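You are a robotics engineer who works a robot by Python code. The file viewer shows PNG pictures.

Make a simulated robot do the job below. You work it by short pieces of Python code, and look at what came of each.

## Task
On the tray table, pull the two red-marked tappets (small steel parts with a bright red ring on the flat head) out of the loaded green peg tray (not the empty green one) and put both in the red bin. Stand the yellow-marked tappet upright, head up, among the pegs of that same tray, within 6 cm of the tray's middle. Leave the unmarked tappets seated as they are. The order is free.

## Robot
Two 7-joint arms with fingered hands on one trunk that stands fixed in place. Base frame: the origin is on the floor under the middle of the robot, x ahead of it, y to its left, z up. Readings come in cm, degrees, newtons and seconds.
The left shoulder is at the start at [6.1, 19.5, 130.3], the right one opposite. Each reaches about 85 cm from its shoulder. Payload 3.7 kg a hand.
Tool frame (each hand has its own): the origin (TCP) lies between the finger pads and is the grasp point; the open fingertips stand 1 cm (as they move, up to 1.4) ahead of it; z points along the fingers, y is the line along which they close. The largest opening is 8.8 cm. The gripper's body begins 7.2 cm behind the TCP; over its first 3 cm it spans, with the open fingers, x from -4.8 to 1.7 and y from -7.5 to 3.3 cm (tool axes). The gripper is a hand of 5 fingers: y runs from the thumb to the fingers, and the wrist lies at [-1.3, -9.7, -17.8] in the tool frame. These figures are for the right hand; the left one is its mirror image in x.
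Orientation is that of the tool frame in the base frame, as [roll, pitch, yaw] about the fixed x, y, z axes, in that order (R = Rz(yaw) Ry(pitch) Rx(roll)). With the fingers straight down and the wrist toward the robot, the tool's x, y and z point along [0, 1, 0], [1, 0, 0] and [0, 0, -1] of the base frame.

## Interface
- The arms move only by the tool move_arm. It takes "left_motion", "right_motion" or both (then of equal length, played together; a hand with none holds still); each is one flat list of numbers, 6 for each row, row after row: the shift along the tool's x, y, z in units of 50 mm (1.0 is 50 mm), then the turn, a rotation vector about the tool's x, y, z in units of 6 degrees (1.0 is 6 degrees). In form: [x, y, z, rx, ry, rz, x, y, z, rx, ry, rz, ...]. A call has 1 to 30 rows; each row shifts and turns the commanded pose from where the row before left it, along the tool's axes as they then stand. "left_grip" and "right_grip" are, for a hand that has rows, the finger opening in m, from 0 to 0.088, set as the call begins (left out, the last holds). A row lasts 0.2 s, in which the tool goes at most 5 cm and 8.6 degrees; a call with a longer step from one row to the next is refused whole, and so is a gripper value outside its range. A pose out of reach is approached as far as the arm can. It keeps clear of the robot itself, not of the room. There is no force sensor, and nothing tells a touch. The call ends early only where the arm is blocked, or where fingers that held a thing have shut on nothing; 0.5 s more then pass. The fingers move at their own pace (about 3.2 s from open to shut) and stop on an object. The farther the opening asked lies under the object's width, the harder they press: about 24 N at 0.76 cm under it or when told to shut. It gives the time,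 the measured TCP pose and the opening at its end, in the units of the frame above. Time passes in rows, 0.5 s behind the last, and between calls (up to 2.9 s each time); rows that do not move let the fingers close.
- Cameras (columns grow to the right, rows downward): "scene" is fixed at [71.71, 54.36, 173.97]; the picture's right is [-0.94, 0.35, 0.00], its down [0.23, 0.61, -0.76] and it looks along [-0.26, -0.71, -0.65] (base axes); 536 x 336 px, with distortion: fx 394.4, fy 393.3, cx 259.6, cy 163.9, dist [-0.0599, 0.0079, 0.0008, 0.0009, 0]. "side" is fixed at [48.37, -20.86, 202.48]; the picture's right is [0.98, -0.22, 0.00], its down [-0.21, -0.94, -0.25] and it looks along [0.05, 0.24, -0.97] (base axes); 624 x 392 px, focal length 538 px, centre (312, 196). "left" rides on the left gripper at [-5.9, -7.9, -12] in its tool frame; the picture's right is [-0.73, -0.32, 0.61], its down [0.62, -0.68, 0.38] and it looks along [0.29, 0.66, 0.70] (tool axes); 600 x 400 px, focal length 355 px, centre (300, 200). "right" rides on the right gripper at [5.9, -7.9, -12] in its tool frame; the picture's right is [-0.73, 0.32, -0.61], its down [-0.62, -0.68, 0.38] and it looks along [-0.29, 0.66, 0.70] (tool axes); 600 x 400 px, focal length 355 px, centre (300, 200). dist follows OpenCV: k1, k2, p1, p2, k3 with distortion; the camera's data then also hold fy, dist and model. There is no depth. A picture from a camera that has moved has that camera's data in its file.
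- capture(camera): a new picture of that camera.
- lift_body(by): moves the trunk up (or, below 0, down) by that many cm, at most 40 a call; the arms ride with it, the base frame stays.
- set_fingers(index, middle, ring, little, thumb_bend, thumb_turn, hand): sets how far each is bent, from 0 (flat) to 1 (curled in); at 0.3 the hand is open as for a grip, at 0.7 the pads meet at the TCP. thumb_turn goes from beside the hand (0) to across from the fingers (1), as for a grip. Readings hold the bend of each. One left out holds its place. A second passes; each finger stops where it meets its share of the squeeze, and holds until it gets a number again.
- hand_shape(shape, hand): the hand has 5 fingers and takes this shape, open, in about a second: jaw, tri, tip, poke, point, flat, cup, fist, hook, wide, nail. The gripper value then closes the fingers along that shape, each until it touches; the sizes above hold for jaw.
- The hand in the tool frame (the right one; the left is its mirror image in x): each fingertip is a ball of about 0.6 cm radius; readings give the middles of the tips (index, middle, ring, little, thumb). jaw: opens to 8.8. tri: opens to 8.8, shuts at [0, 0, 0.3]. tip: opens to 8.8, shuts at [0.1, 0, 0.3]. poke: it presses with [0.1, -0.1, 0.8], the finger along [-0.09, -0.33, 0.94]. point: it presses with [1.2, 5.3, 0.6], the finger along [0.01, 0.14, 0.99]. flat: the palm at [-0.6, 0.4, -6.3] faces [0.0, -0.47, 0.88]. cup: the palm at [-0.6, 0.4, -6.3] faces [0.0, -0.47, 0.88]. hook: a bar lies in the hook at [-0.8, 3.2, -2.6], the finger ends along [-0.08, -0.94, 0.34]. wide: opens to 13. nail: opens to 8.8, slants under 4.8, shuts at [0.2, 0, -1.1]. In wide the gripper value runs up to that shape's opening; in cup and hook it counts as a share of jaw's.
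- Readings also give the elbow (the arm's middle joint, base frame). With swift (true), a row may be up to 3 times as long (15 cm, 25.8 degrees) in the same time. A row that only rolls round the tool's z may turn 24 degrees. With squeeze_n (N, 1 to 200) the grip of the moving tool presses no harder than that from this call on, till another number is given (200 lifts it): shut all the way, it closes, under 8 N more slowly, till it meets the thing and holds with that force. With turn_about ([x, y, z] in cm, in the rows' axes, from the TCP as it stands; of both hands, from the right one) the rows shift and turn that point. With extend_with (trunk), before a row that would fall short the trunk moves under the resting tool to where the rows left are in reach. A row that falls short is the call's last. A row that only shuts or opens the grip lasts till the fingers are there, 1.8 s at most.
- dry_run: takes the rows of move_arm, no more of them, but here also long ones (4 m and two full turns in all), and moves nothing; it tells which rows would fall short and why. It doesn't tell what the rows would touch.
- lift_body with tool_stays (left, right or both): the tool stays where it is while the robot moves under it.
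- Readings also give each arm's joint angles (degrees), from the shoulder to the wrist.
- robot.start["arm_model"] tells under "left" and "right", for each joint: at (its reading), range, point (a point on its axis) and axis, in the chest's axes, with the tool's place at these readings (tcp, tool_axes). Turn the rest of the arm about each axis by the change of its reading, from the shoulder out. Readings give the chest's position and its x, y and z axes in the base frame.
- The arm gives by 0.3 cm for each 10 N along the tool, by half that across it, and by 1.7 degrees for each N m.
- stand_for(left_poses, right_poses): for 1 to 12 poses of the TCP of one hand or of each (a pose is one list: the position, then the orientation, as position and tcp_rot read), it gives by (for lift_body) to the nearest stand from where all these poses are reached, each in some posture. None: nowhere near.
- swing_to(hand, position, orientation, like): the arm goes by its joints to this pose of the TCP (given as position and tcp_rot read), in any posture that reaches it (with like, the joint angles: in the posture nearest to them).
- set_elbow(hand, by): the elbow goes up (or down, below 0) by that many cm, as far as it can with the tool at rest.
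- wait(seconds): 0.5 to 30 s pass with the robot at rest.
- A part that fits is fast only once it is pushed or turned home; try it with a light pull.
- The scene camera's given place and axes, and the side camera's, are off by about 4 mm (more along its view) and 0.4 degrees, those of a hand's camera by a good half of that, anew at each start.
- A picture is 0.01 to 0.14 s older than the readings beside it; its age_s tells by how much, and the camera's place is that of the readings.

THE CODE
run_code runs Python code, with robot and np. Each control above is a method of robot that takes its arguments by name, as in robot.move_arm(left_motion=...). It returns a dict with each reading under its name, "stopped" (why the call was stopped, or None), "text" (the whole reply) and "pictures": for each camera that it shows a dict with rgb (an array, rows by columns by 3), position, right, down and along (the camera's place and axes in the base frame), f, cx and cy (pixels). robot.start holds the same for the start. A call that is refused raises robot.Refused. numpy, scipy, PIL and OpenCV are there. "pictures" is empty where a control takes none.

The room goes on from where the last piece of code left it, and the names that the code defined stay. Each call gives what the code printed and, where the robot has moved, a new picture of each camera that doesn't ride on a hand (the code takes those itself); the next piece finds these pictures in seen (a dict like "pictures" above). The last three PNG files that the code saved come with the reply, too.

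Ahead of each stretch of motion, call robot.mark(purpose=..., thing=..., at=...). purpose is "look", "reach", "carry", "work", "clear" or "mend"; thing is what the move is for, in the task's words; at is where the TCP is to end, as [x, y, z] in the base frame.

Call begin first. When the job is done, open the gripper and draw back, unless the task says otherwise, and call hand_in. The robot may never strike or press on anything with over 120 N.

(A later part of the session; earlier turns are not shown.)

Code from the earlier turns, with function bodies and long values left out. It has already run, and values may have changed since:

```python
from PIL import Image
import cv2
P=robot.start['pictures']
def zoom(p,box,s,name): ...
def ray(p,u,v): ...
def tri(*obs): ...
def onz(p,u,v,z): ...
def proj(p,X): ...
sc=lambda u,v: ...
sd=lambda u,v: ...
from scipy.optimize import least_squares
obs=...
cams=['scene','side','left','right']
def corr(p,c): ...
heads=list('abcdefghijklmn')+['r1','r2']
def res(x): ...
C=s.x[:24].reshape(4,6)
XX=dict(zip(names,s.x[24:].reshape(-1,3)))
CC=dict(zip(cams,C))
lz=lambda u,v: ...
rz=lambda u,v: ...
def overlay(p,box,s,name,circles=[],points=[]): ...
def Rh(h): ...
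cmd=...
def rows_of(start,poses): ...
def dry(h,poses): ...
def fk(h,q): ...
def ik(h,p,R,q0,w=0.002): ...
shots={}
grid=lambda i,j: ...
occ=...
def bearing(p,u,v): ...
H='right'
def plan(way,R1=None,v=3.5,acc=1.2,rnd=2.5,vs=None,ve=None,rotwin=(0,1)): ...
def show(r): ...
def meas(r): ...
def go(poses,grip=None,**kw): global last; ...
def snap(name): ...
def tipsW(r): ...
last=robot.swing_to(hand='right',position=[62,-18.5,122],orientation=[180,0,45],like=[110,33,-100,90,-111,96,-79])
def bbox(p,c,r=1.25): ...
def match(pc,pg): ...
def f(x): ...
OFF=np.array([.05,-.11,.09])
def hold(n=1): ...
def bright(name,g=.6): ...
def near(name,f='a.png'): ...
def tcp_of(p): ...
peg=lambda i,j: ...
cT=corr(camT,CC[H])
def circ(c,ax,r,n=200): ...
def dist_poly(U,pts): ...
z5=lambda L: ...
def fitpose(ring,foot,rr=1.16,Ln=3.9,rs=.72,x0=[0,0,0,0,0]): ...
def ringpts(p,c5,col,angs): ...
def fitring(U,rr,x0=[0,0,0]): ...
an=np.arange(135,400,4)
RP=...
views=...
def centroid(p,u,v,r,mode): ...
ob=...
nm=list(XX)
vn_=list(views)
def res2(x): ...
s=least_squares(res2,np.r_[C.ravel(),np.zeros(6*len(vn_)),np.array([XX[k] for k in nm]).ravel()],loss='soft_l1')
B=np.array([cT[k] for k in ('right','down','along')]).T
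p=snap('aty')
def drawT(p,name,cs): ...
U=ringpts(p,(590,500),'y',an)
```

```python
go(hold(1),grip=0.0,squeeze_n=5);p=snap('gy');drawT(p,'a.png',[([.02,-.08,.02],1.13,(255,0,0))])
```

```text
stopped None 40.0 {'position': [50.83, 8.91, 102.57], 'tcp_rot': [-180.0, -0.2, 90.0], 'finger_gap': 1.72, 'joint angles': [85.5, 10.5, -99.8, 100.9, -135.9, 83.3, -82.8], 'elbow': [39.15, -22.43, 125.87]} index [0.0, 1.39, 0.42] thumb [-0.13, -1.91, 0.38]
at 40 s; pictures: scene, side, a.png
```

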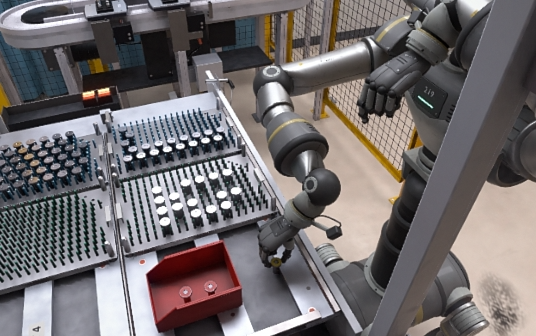

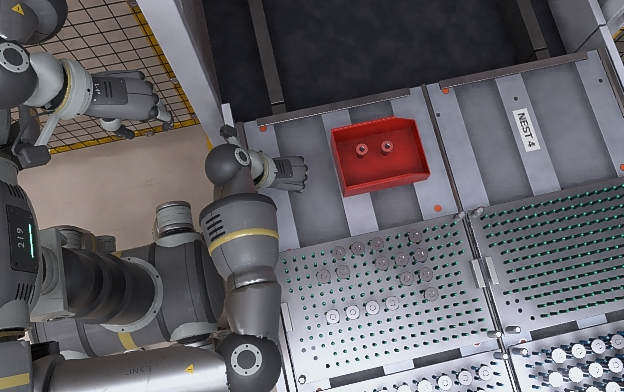

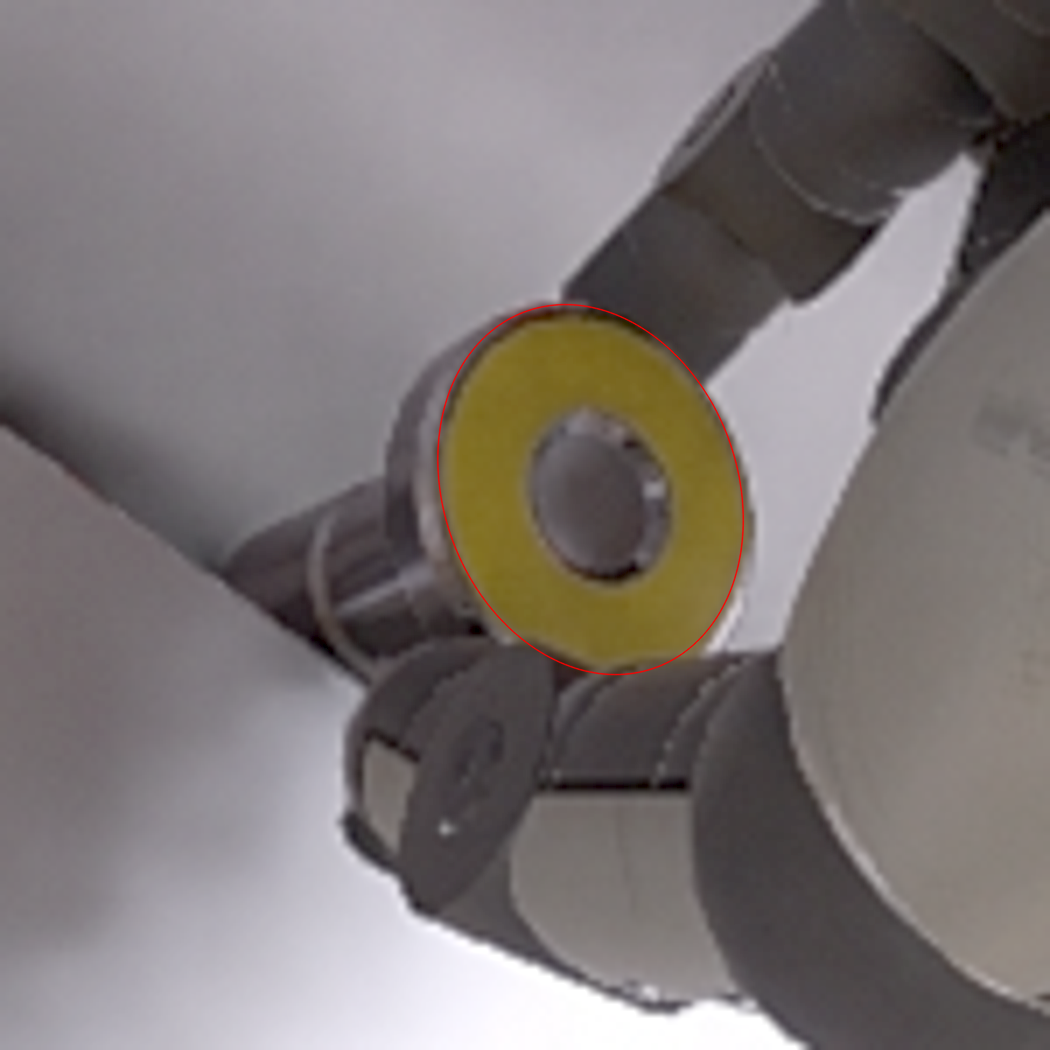

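```python
robot.mark(purpose='carry',thing='yellow-marked tappet to the loaded green peg tray',at=[60.2,-15.1,105.8])
go(plan([cmd[H][0]+[0,0,3.2]],v=1,acc=.4))
p=snap('ly');drawT(p,'a.png',[([.02,-.08,.02],1.13,(255,0,0)),([.02,-.08,3.92],.72,(255,0,0))])
```

```text
stopped None 41.5 {'position': [50.91, 8.81, 105.91], 'tcp_rot': [-180.0, -0.2, 90.0], 'finger_gap': 1.83, 'joint angles': [88.6, 11.2, -97.4, 102.5, -132.3, 85.3, -84.1], 'elbow': [39.3, -23.08, 127.51]} index [0.0, 1.39, 0.42] thumb [0.02, -1.89, 0.24]
at 42 s; pictures: scene, side, a.png
```

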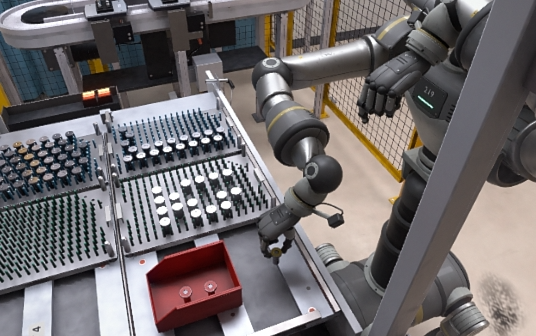

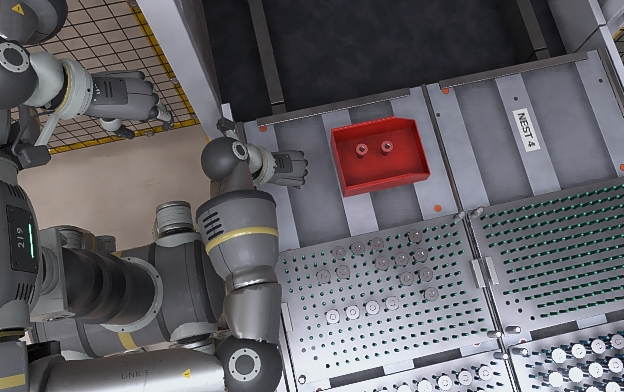

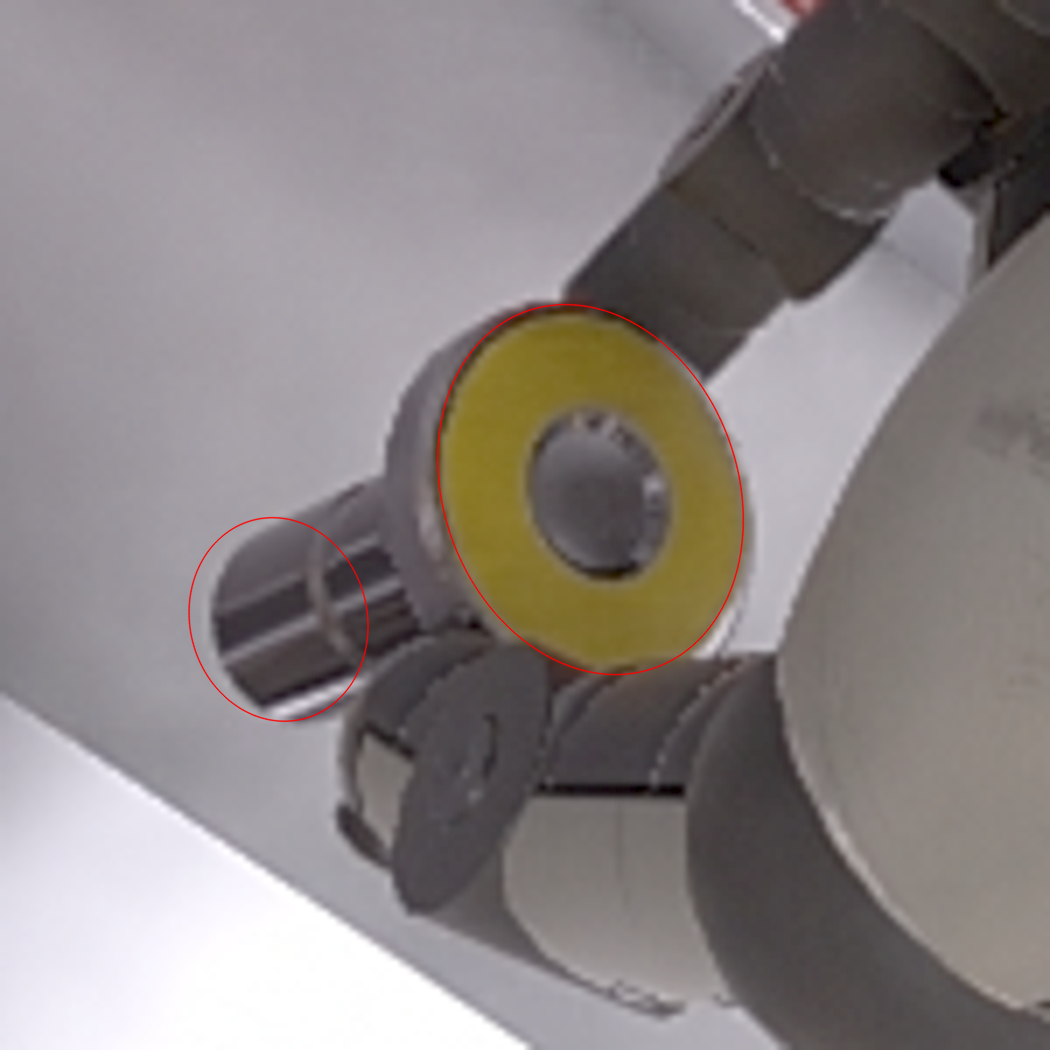

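```python
ps=plan([[53,3,111.8],[60.17,-15.08,111.8],[60.17,-15.08,109.4]],Rh(0),v=2.4,acc=.6,rnd=2.4)
d=dry(H,ps)
if 'every row' in d['text']:
    go(ps);p=snap('prep');pc=corr(p,CC[H])
    drawT(p,'a.png',[([.02,-.08,.02],1.13,(255,0,0)),([.02,-.08,3.92],.72,(255,0,0))])
    overlay(pc,(0,0,600,400),2,'b.png',[(grid(*o)+OFF,1.27,(255,255,0)) for o in occ],[(peg(*g)+OFF,(255,0,0)) for g in [(-5,4),(-4,4),(-5,5),(-4,5)]])
```

```text
right every row is in reach
right fingertips at the last pose, as now bent (base frame): [[61.6, -15.0, 109.0], [60.0, -15.7, 114.2], [59.8, -17.1, 114.7], [59.7, -18.1, 115.2], [58.3, -15.0, 109.2]] 

stopped None 45.4 {'position': [60.33, -15.05, 109.42], 'tcp_rot': [-179.9, -0.2, 90.0], 'finger_gap': 1.83, 'joint angles': [91.6, 44.7, -94.4, 102.6, -124.8, 67.4, -113.8], 'elbow': [31.87, -40.82, 129.9]} index [0.0, 1.39, 0.42] thumb [0.02, -1.89, 0.24]
at 45 s; pictures: scene, side, a.png, b.png
```

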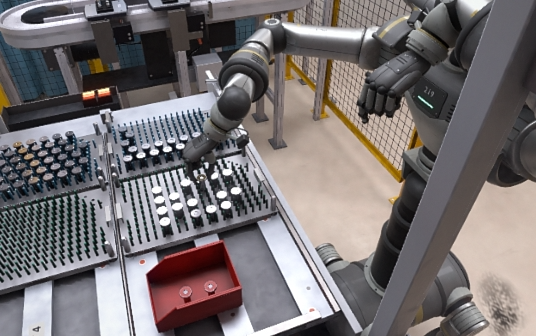

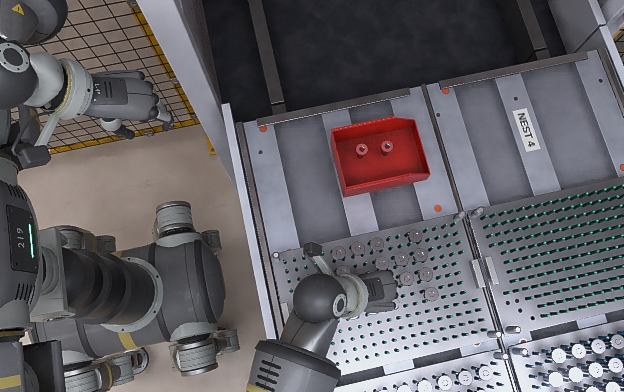

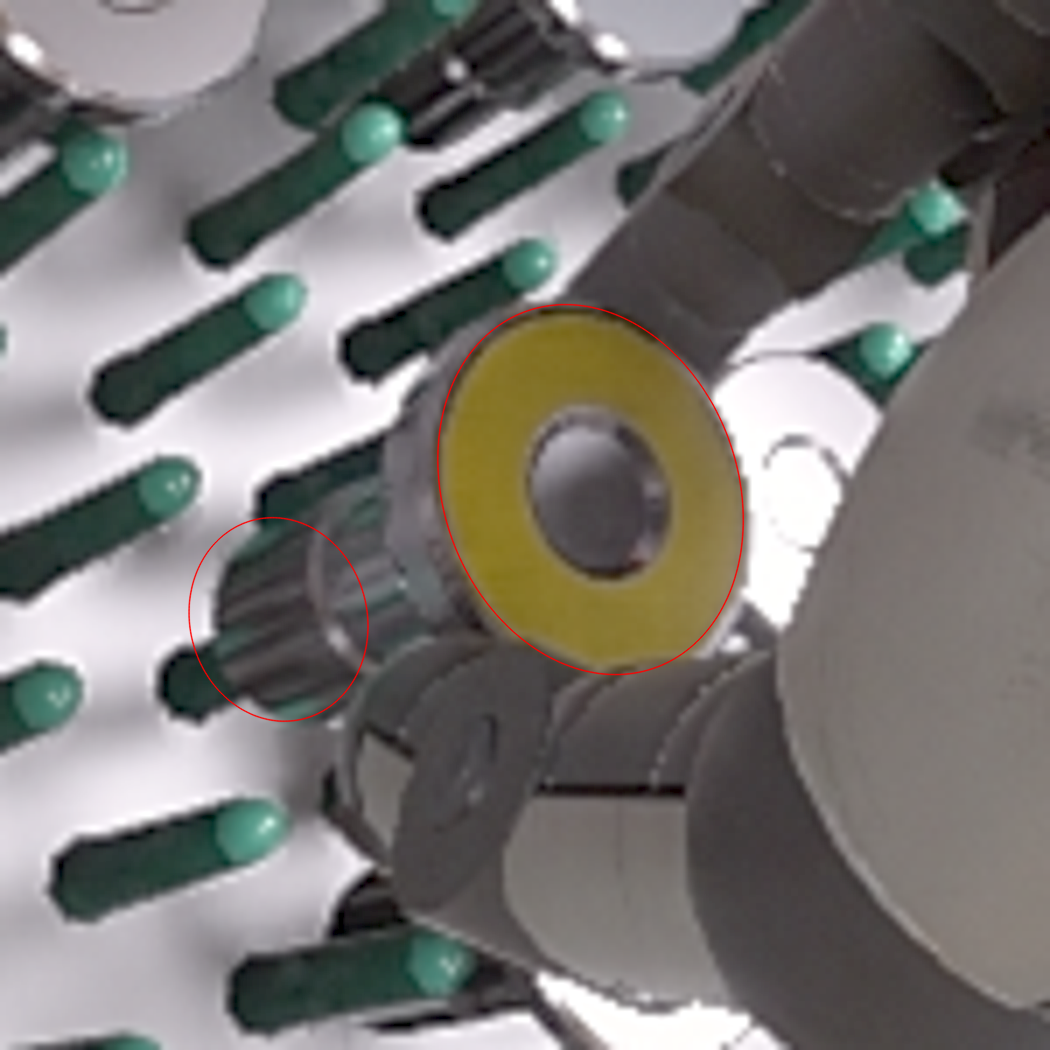

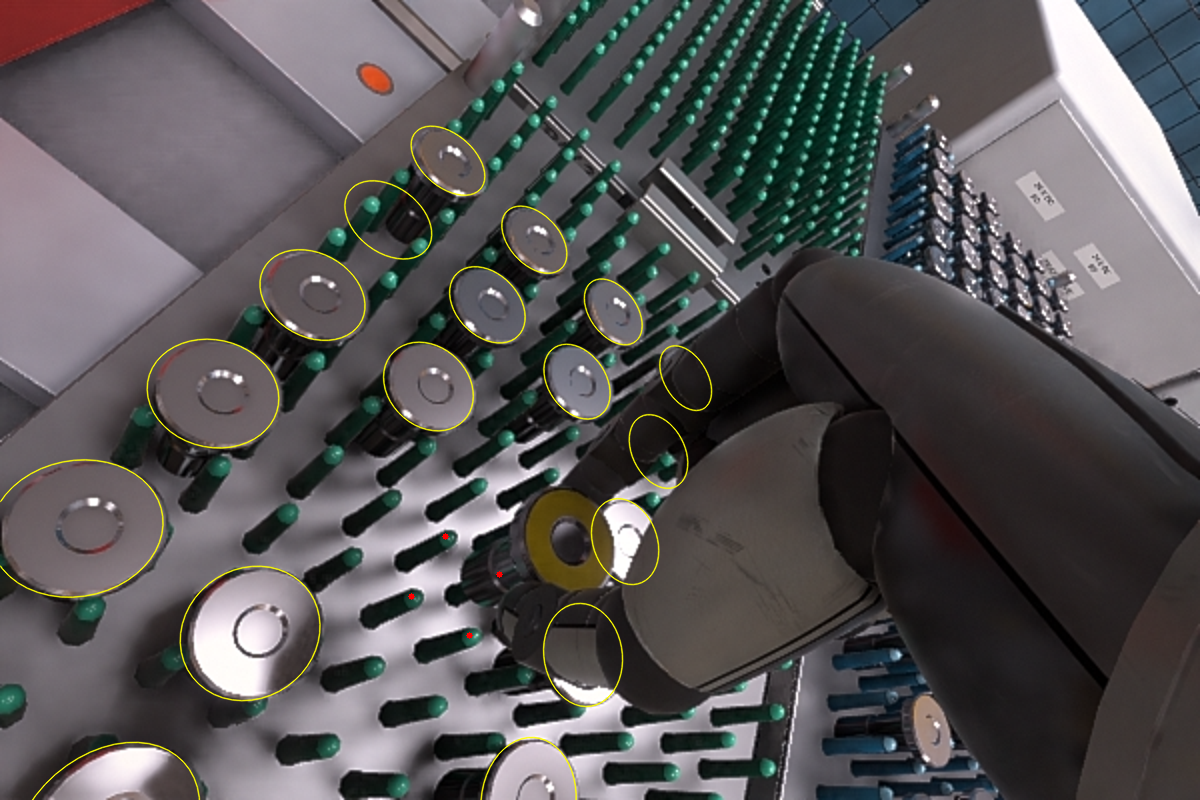

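```python
pg=[((u/7+200)*2,(v/7+200)*2) for u,v in [(94,160),(372,132),(604,116),(276,300),(530,263),(169,486),(46,695),(254,828),(438,962),(885,348),(933,209)]]+[(286,514),(352,557),(373,667),(436,706),(328,745),(396,785),(493,744),(624,741),(667,772),(370,206),(336,238),(315,361),(218,467),(332,455)]
ids=match(pc,pg);bb={}
s=least_squares(lambda x:f(np.r_[x,0,1.27]),OFF,loss='cauchy');print(s.x.round(3),np.median(abs(s.fun)),abs(s.fun).max())
a,R=tcp_of(p);cell=R.inv().apply(grid(-2,2)+s.x-a);print('seated head top in tool',cell)
# foot model from the seated red tappet
h1=np.array([-.10,.13,2.40]);F1=np.array([(66,500),(72,550),(100,598),(135,617),(75,445),(105,403)])/10+[205,245]
m=least_squares(lambda x:dist_poly(proj(cT,circ(h1+[0,0,x[0]],np.array([0,0,1.]),x[1])),F1),[3.9,.72]);print('len,rad',m.x,m.fun)
F=np.array([(213,620),(220,665),(250,705),(290,722),(220,575),(245,543)])/7+200
g=least_squares(lambda x:dist_poly(proj(cT,circ(np.r_[x,m.x[0]-.02],np.array([0,0,1.]),m.x[1])),F),[0,0]);print('foot in tool',g.x,g.fun)
print('head',fitring(ringpts(p,(575,505),'y',an),1.13))
```

```text
[ 0.08 -0.23  0.  ] 0.7367296632164368 3.641350644647787
seated head top in tool [ 0.09 -0.24  3.74]
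len,rad [3.88 0.66] [ 0.42 -0.01 -0.45 -0.14  0.19  0.02]
foot in tool [-0.08 -0.1 ] [ 0.42  0.05 -0.14 -0.29 -0.11 -0.43]
head (array([-0.14,  0.1 ,  0.33]), np.float64(0.21))
at 45 s; pictures: none, as the robot has not moved
```

```python
c0=cmd[H][0].copy()
go(plan([c0+[-.14,.15,-.5],c0+[-.14,.15,-3.68]],v=.7,acc=.3,rnd=.3))
p=snap('seat');drawT(p,'a.png',[([.02,-.08,.02],1.13,(255,0,0)),([.02,-.08,3.92],.72,(255,0,0))])
overlay(corr(p,CC[H]),(0,0,600,400),2,'b.png',[(grid(*o)+s.x,1.27,(255,255,0)) for o in occ+[(-2,2)]],[])
```

```text
stopped None 47.3 {'position': [60.04, -14.79, 105.66], 'tcp_rot': [-180.0, -0.2, 90.0], 'finger_gap': 1.83, 'joint angles': [87.8, 44.4, -95.9, 102.4, -129.4, 64.9, -111.2], 'elbow': [32.03, -40.56, 128.14]} index [0.0, 1.39, 0.42] thumb [0.02, -1.89, 0.24]
at 47 s; pictures: scene, side, a.png, b.png
```

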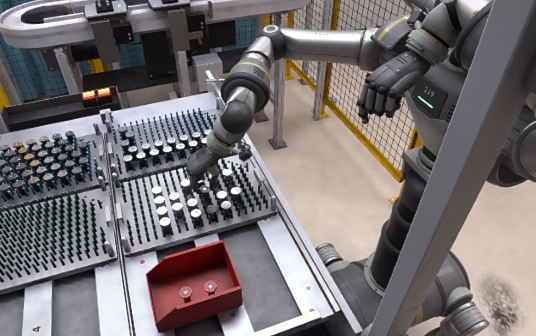

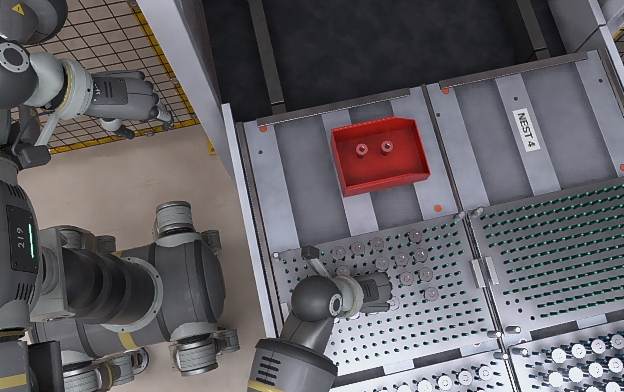

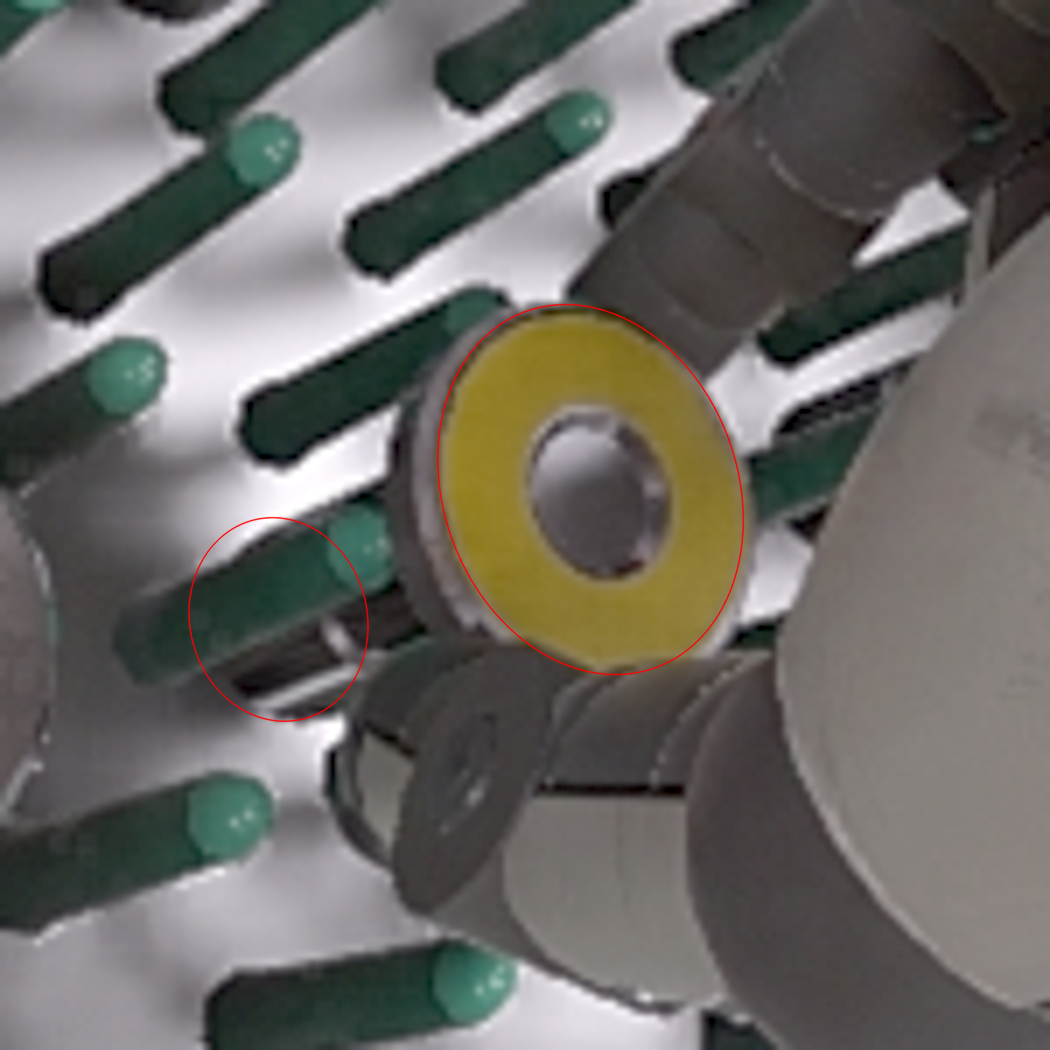

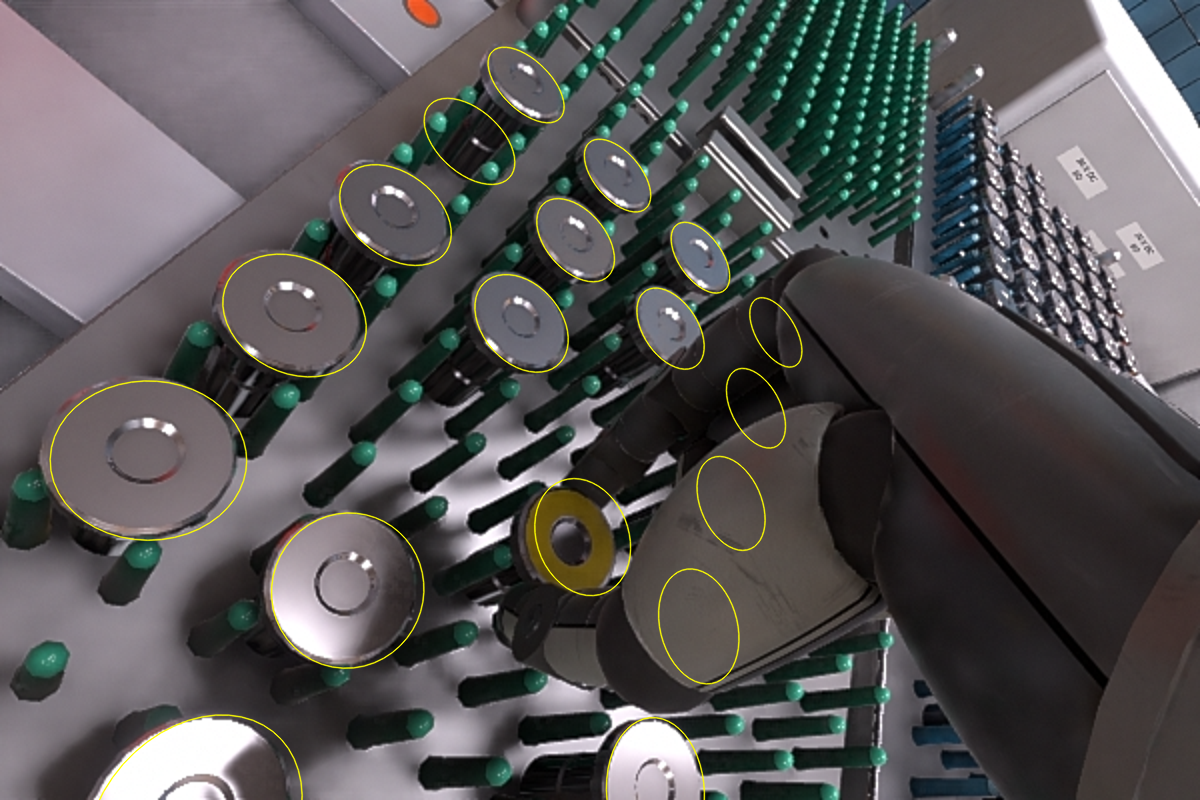

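```python
robot.mark(purpose='clear',thing='yellow-marked tappet standing in the tray',at=[46,-25,125])
go(hold(1),grip=0.034)
p=snap('rely');drawT(p,'a.png',[([.02,-.08,.02],1.13,(255,0,0)),([.02,-.08,3.92],.72,(255,0,0))])
c0=cmd[H][0].copy();ps=plan([c0+[0,0,8],[46,-25,125]],Rh(0),v=3.2,acc=.8,rnd=5,vs=(1.2,.8));d=dry(H,ps)
q=np.array(last['right_joint angles'])
for pp_,R in ps[::3]+ps[-1:]:
    q,e=ik('right',pp_,R,q);print(pp_,fk('right',q)[2][3],q)
```

```text
stopped None 49.0 {'position': [60.04, -14.8, 105.71], 'tcp_rot': [-180.0, -0.2, 90.0], 'finger_gap': 3.23, 'joint angles': [87.9, 44.4, -95.9, 102.4, -129.3, 64.9, -111.2], 'elbow': [32.03, -40.56, 128.14]} index [0.0, 2.26, 0.41] thumb [-0.04, -2.39, 0.2]
right every row is in reach
right fingertips at the last pose, as now bent (base frame): [[48.3, -24.9, 124.6], [45.7, -25.6, 129.0], [45.5, -27.0, 129.8], [45.4, -28.0, 130.4], [43.6, -24.9, 124.8]] 

[ 60.03 -14.93 106.15] [ 31.89 -40.55 128.25] [  88.35   44.26  -95.77  102.31 -128.85   65.3  -111.58]
[ 60.02 -14.93 109.86] [ 31.79 -40.76 129.92] [  91.86   44.74  -94.09  103.25 -124.74   68.24 -113.64]
[ 56.31 -17.6  116.71] [ 28.68 -43.91 132.78] [  98.58   52.19  -90.6   112.06 -117.34   74.71 -116.32]
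[ 50.11 -22.05 121.69] [ 22.84 -48.09 134.06] [ 104.33   64.12  -86.68  123.19 -109.62   80.14 -119.55]
[ 46.29 -24.79 124.76] [ 18.95 -50.   134.36] [ 108.32   71.22  -83.5   127.88 -103.42   83.67 -122.99]
[ 46. -25. 125.] [ 18.65 -50.13 134.36] [ 108.64   71.75  -83.24  128.17 -102.9    83.96 -123.3 ]
at 49 s; pictures: scene, side, a.png
```

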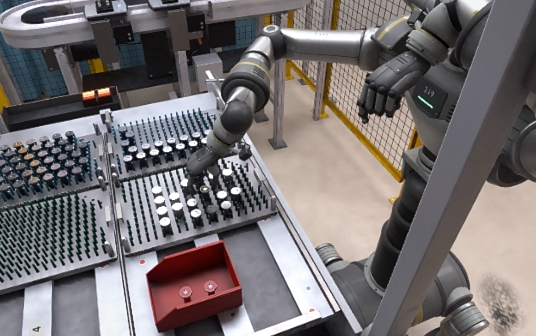

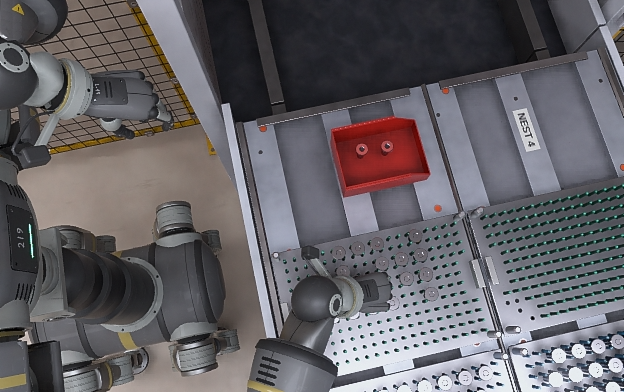

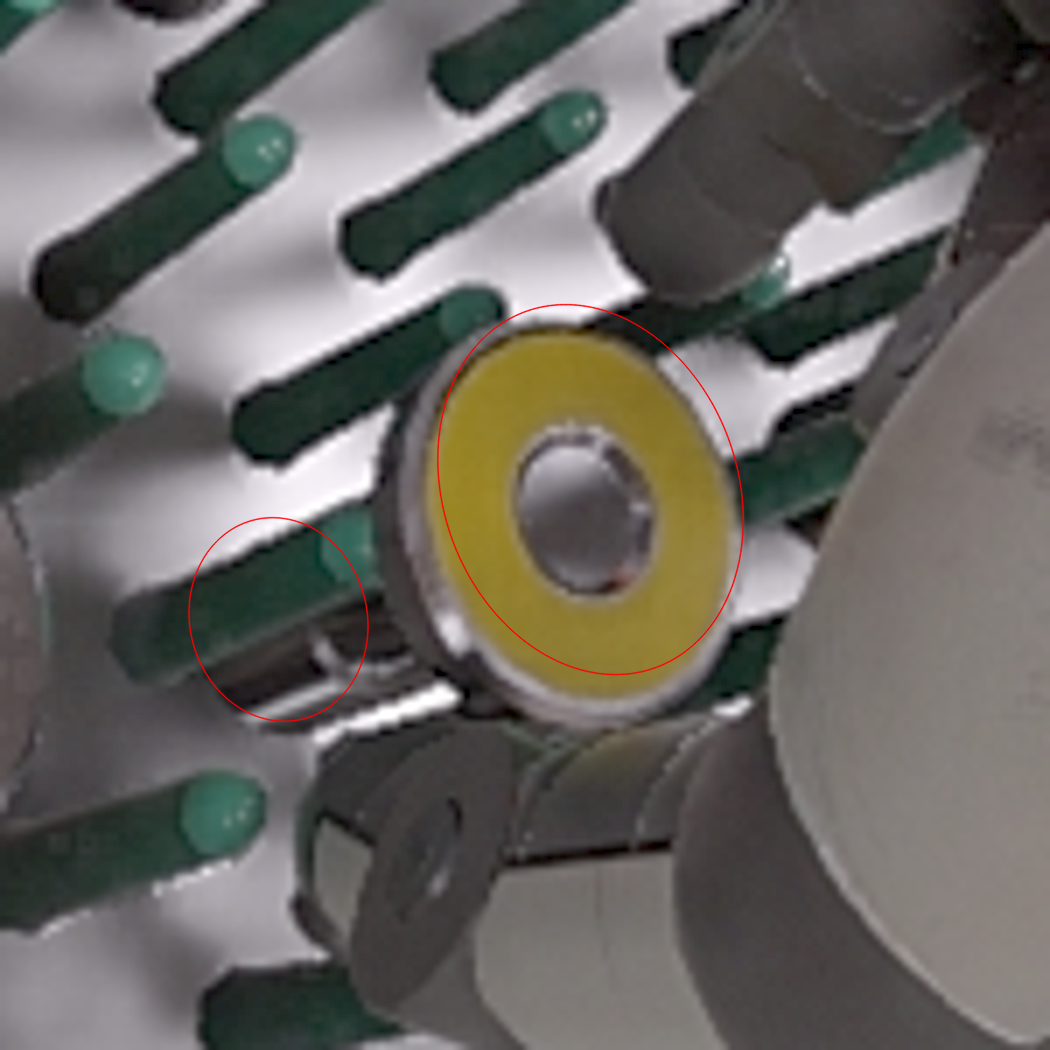

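```python
go(ps,grip=0.06)
p=snap('end');zoom(p,(0,0,330,330),4,'a.png')
S1=robot.capture(camera='side')['pictures']['side'];S2=robot.capture(camera='scene')['pictures']['scene']
zoom(S1,(250,100,510,392),4,'b.png');zoom(S2,(100,130,330,336),5,'c.png')
V=res2.V;o=[]
for pp_,vn in ((S1,'side'),(S2,'scene')):
    uv=proj(V[vn],[60,-15,105.7]);u,v=centroid(pp_,*uv,9,'y')
    if vn=='scene':u-=.5;v-=.5
    o.append((V[vn],u,v))
X,e=tri(*o);mid=np.mean([res2.X['post%d'%i] for i in (1,2,3,4)],0);print('yellow',X,e,'tray middle',mid,'dist',np.linalg.norm((X-mid)[:2]))
```

```text
stopped None 52.3 {'position': [45.97, -25.08, 125.05], 'tcp_rot': [-180.0, -0.2, 90.0], 'finger_gap': 6.0, 'joint angles': [107.2, 71.9, -81.6, 128.2, -103.0, 84.3, -123.4], 'elbow': [18.7, -50.09, 134.09]} index [0.03, 3.62, 0.25] thumb [-0.01, -3.66, 0.32]
yellow [ 59.68 -15.06 105.48] [np.float64(0.0019003099119427721), np.float64(0.0019003099119224418)] tray middle [ 62.72 -16.86 106.28] dist 3.5295882742142424
at 52 s; pictures: scene, side, a.png, b.png, c.png
```

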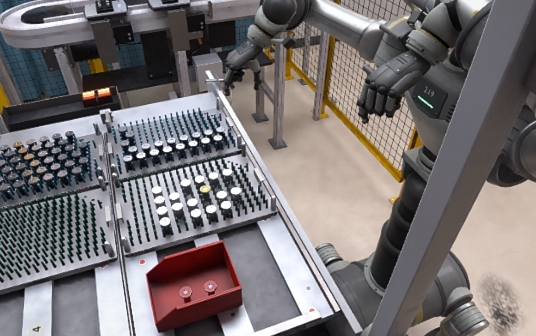

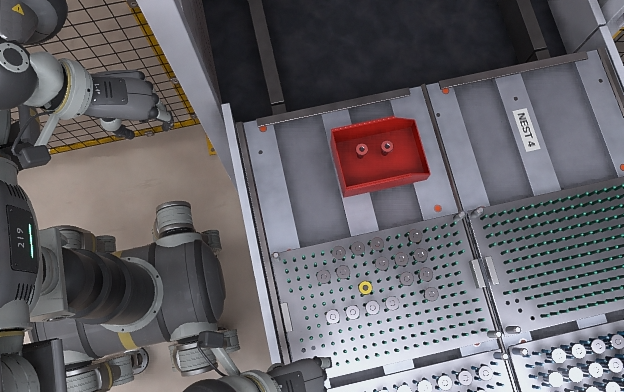

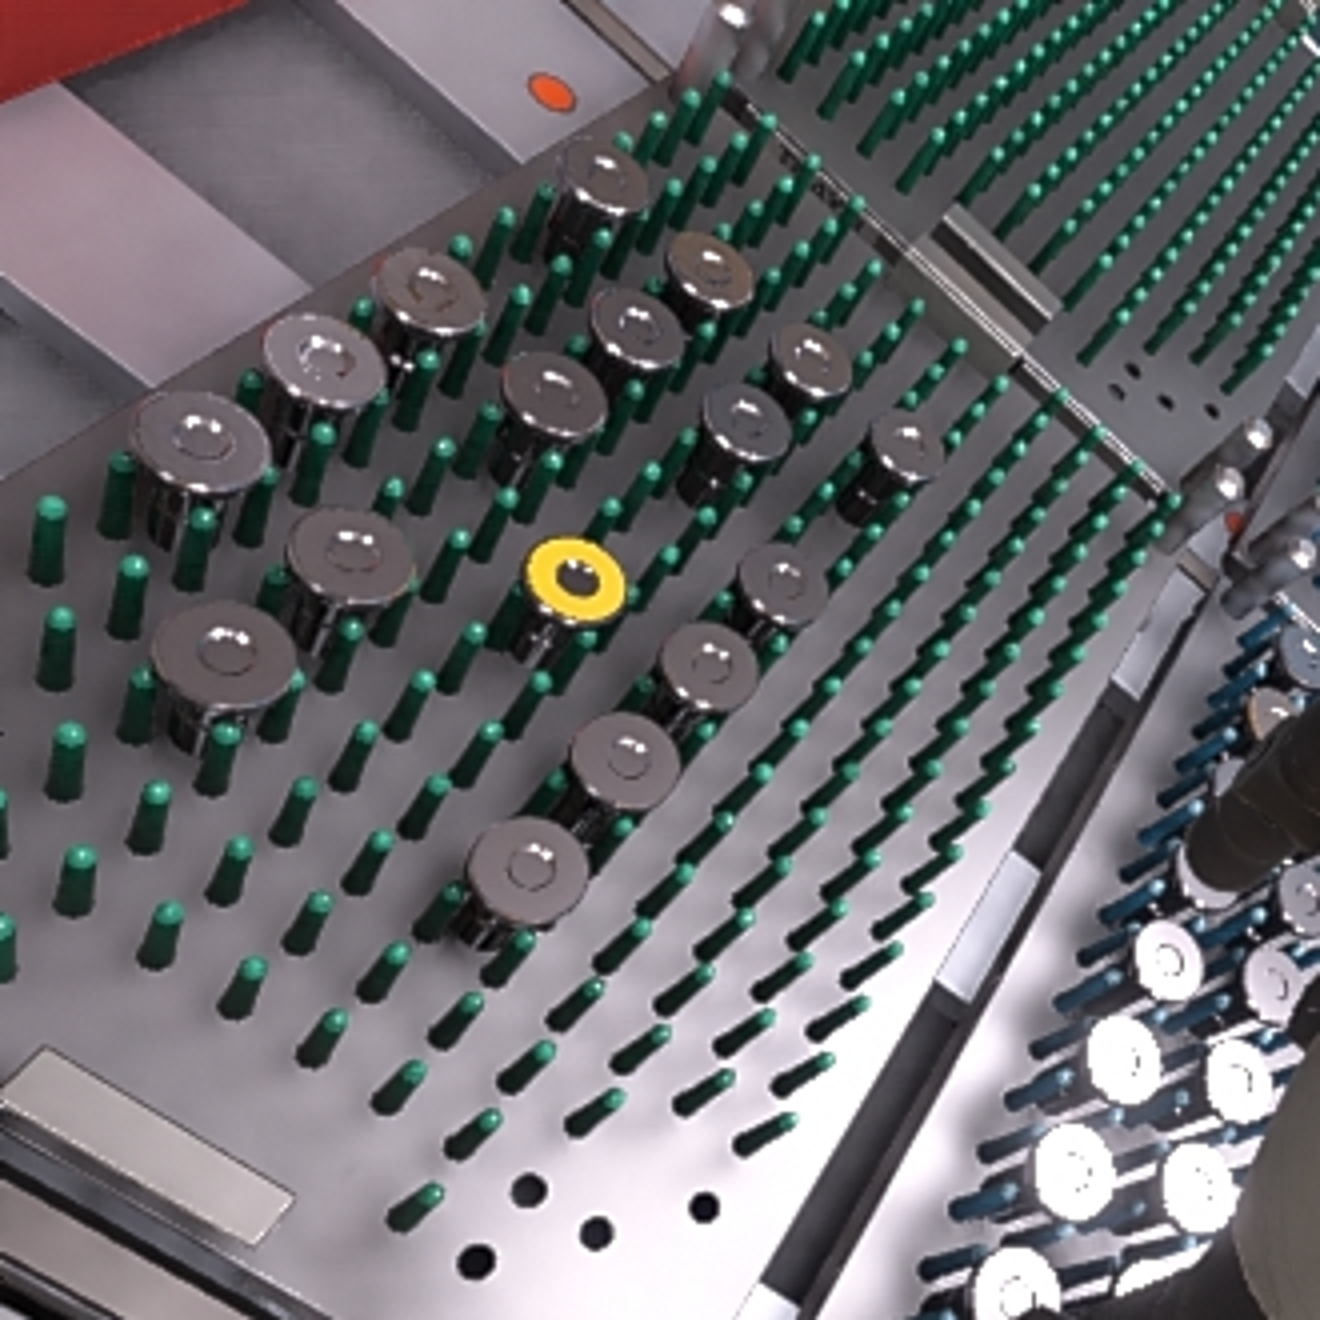

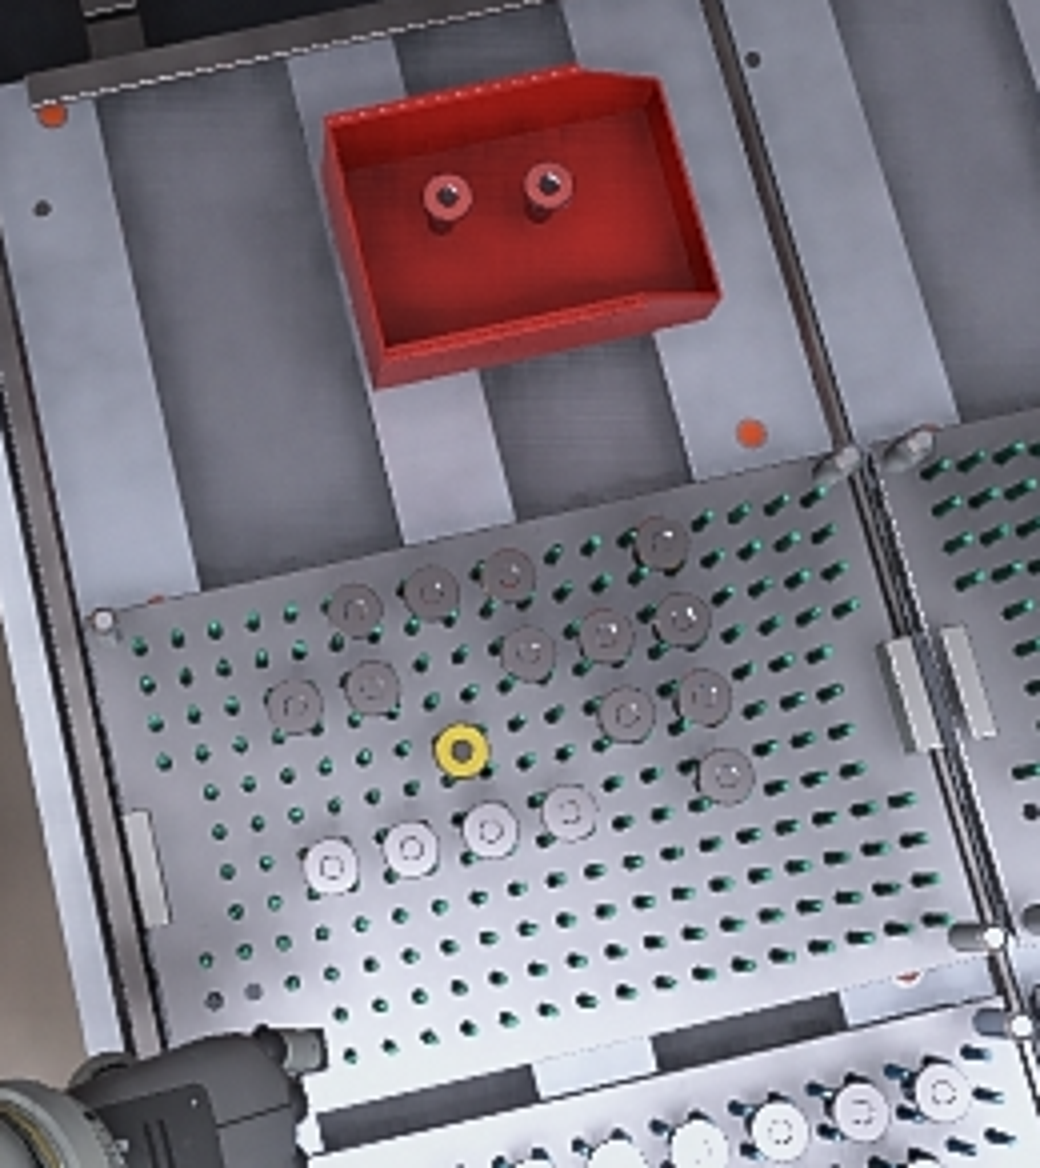

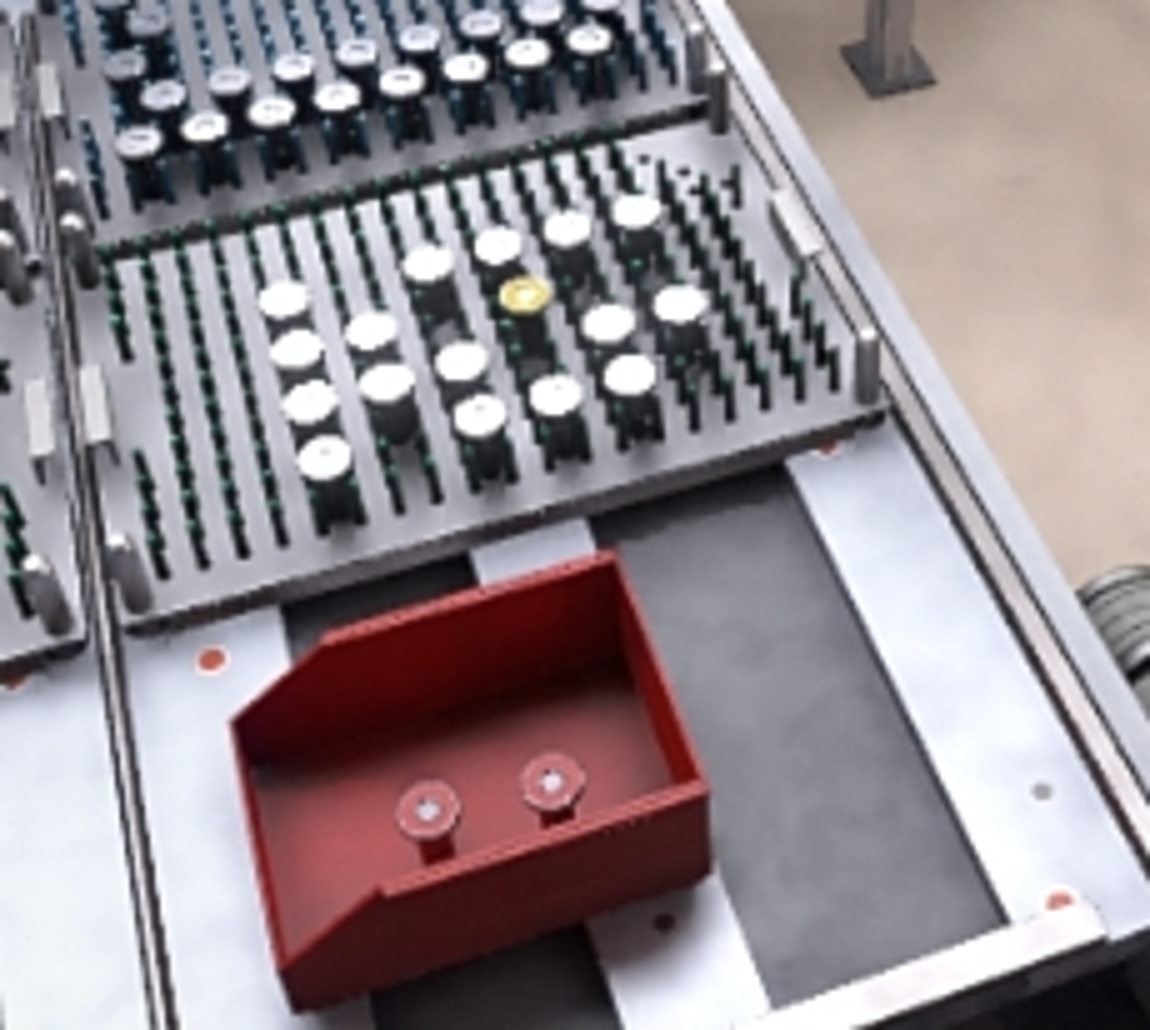

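Request:
hand_in()

```text
Handed in.
```

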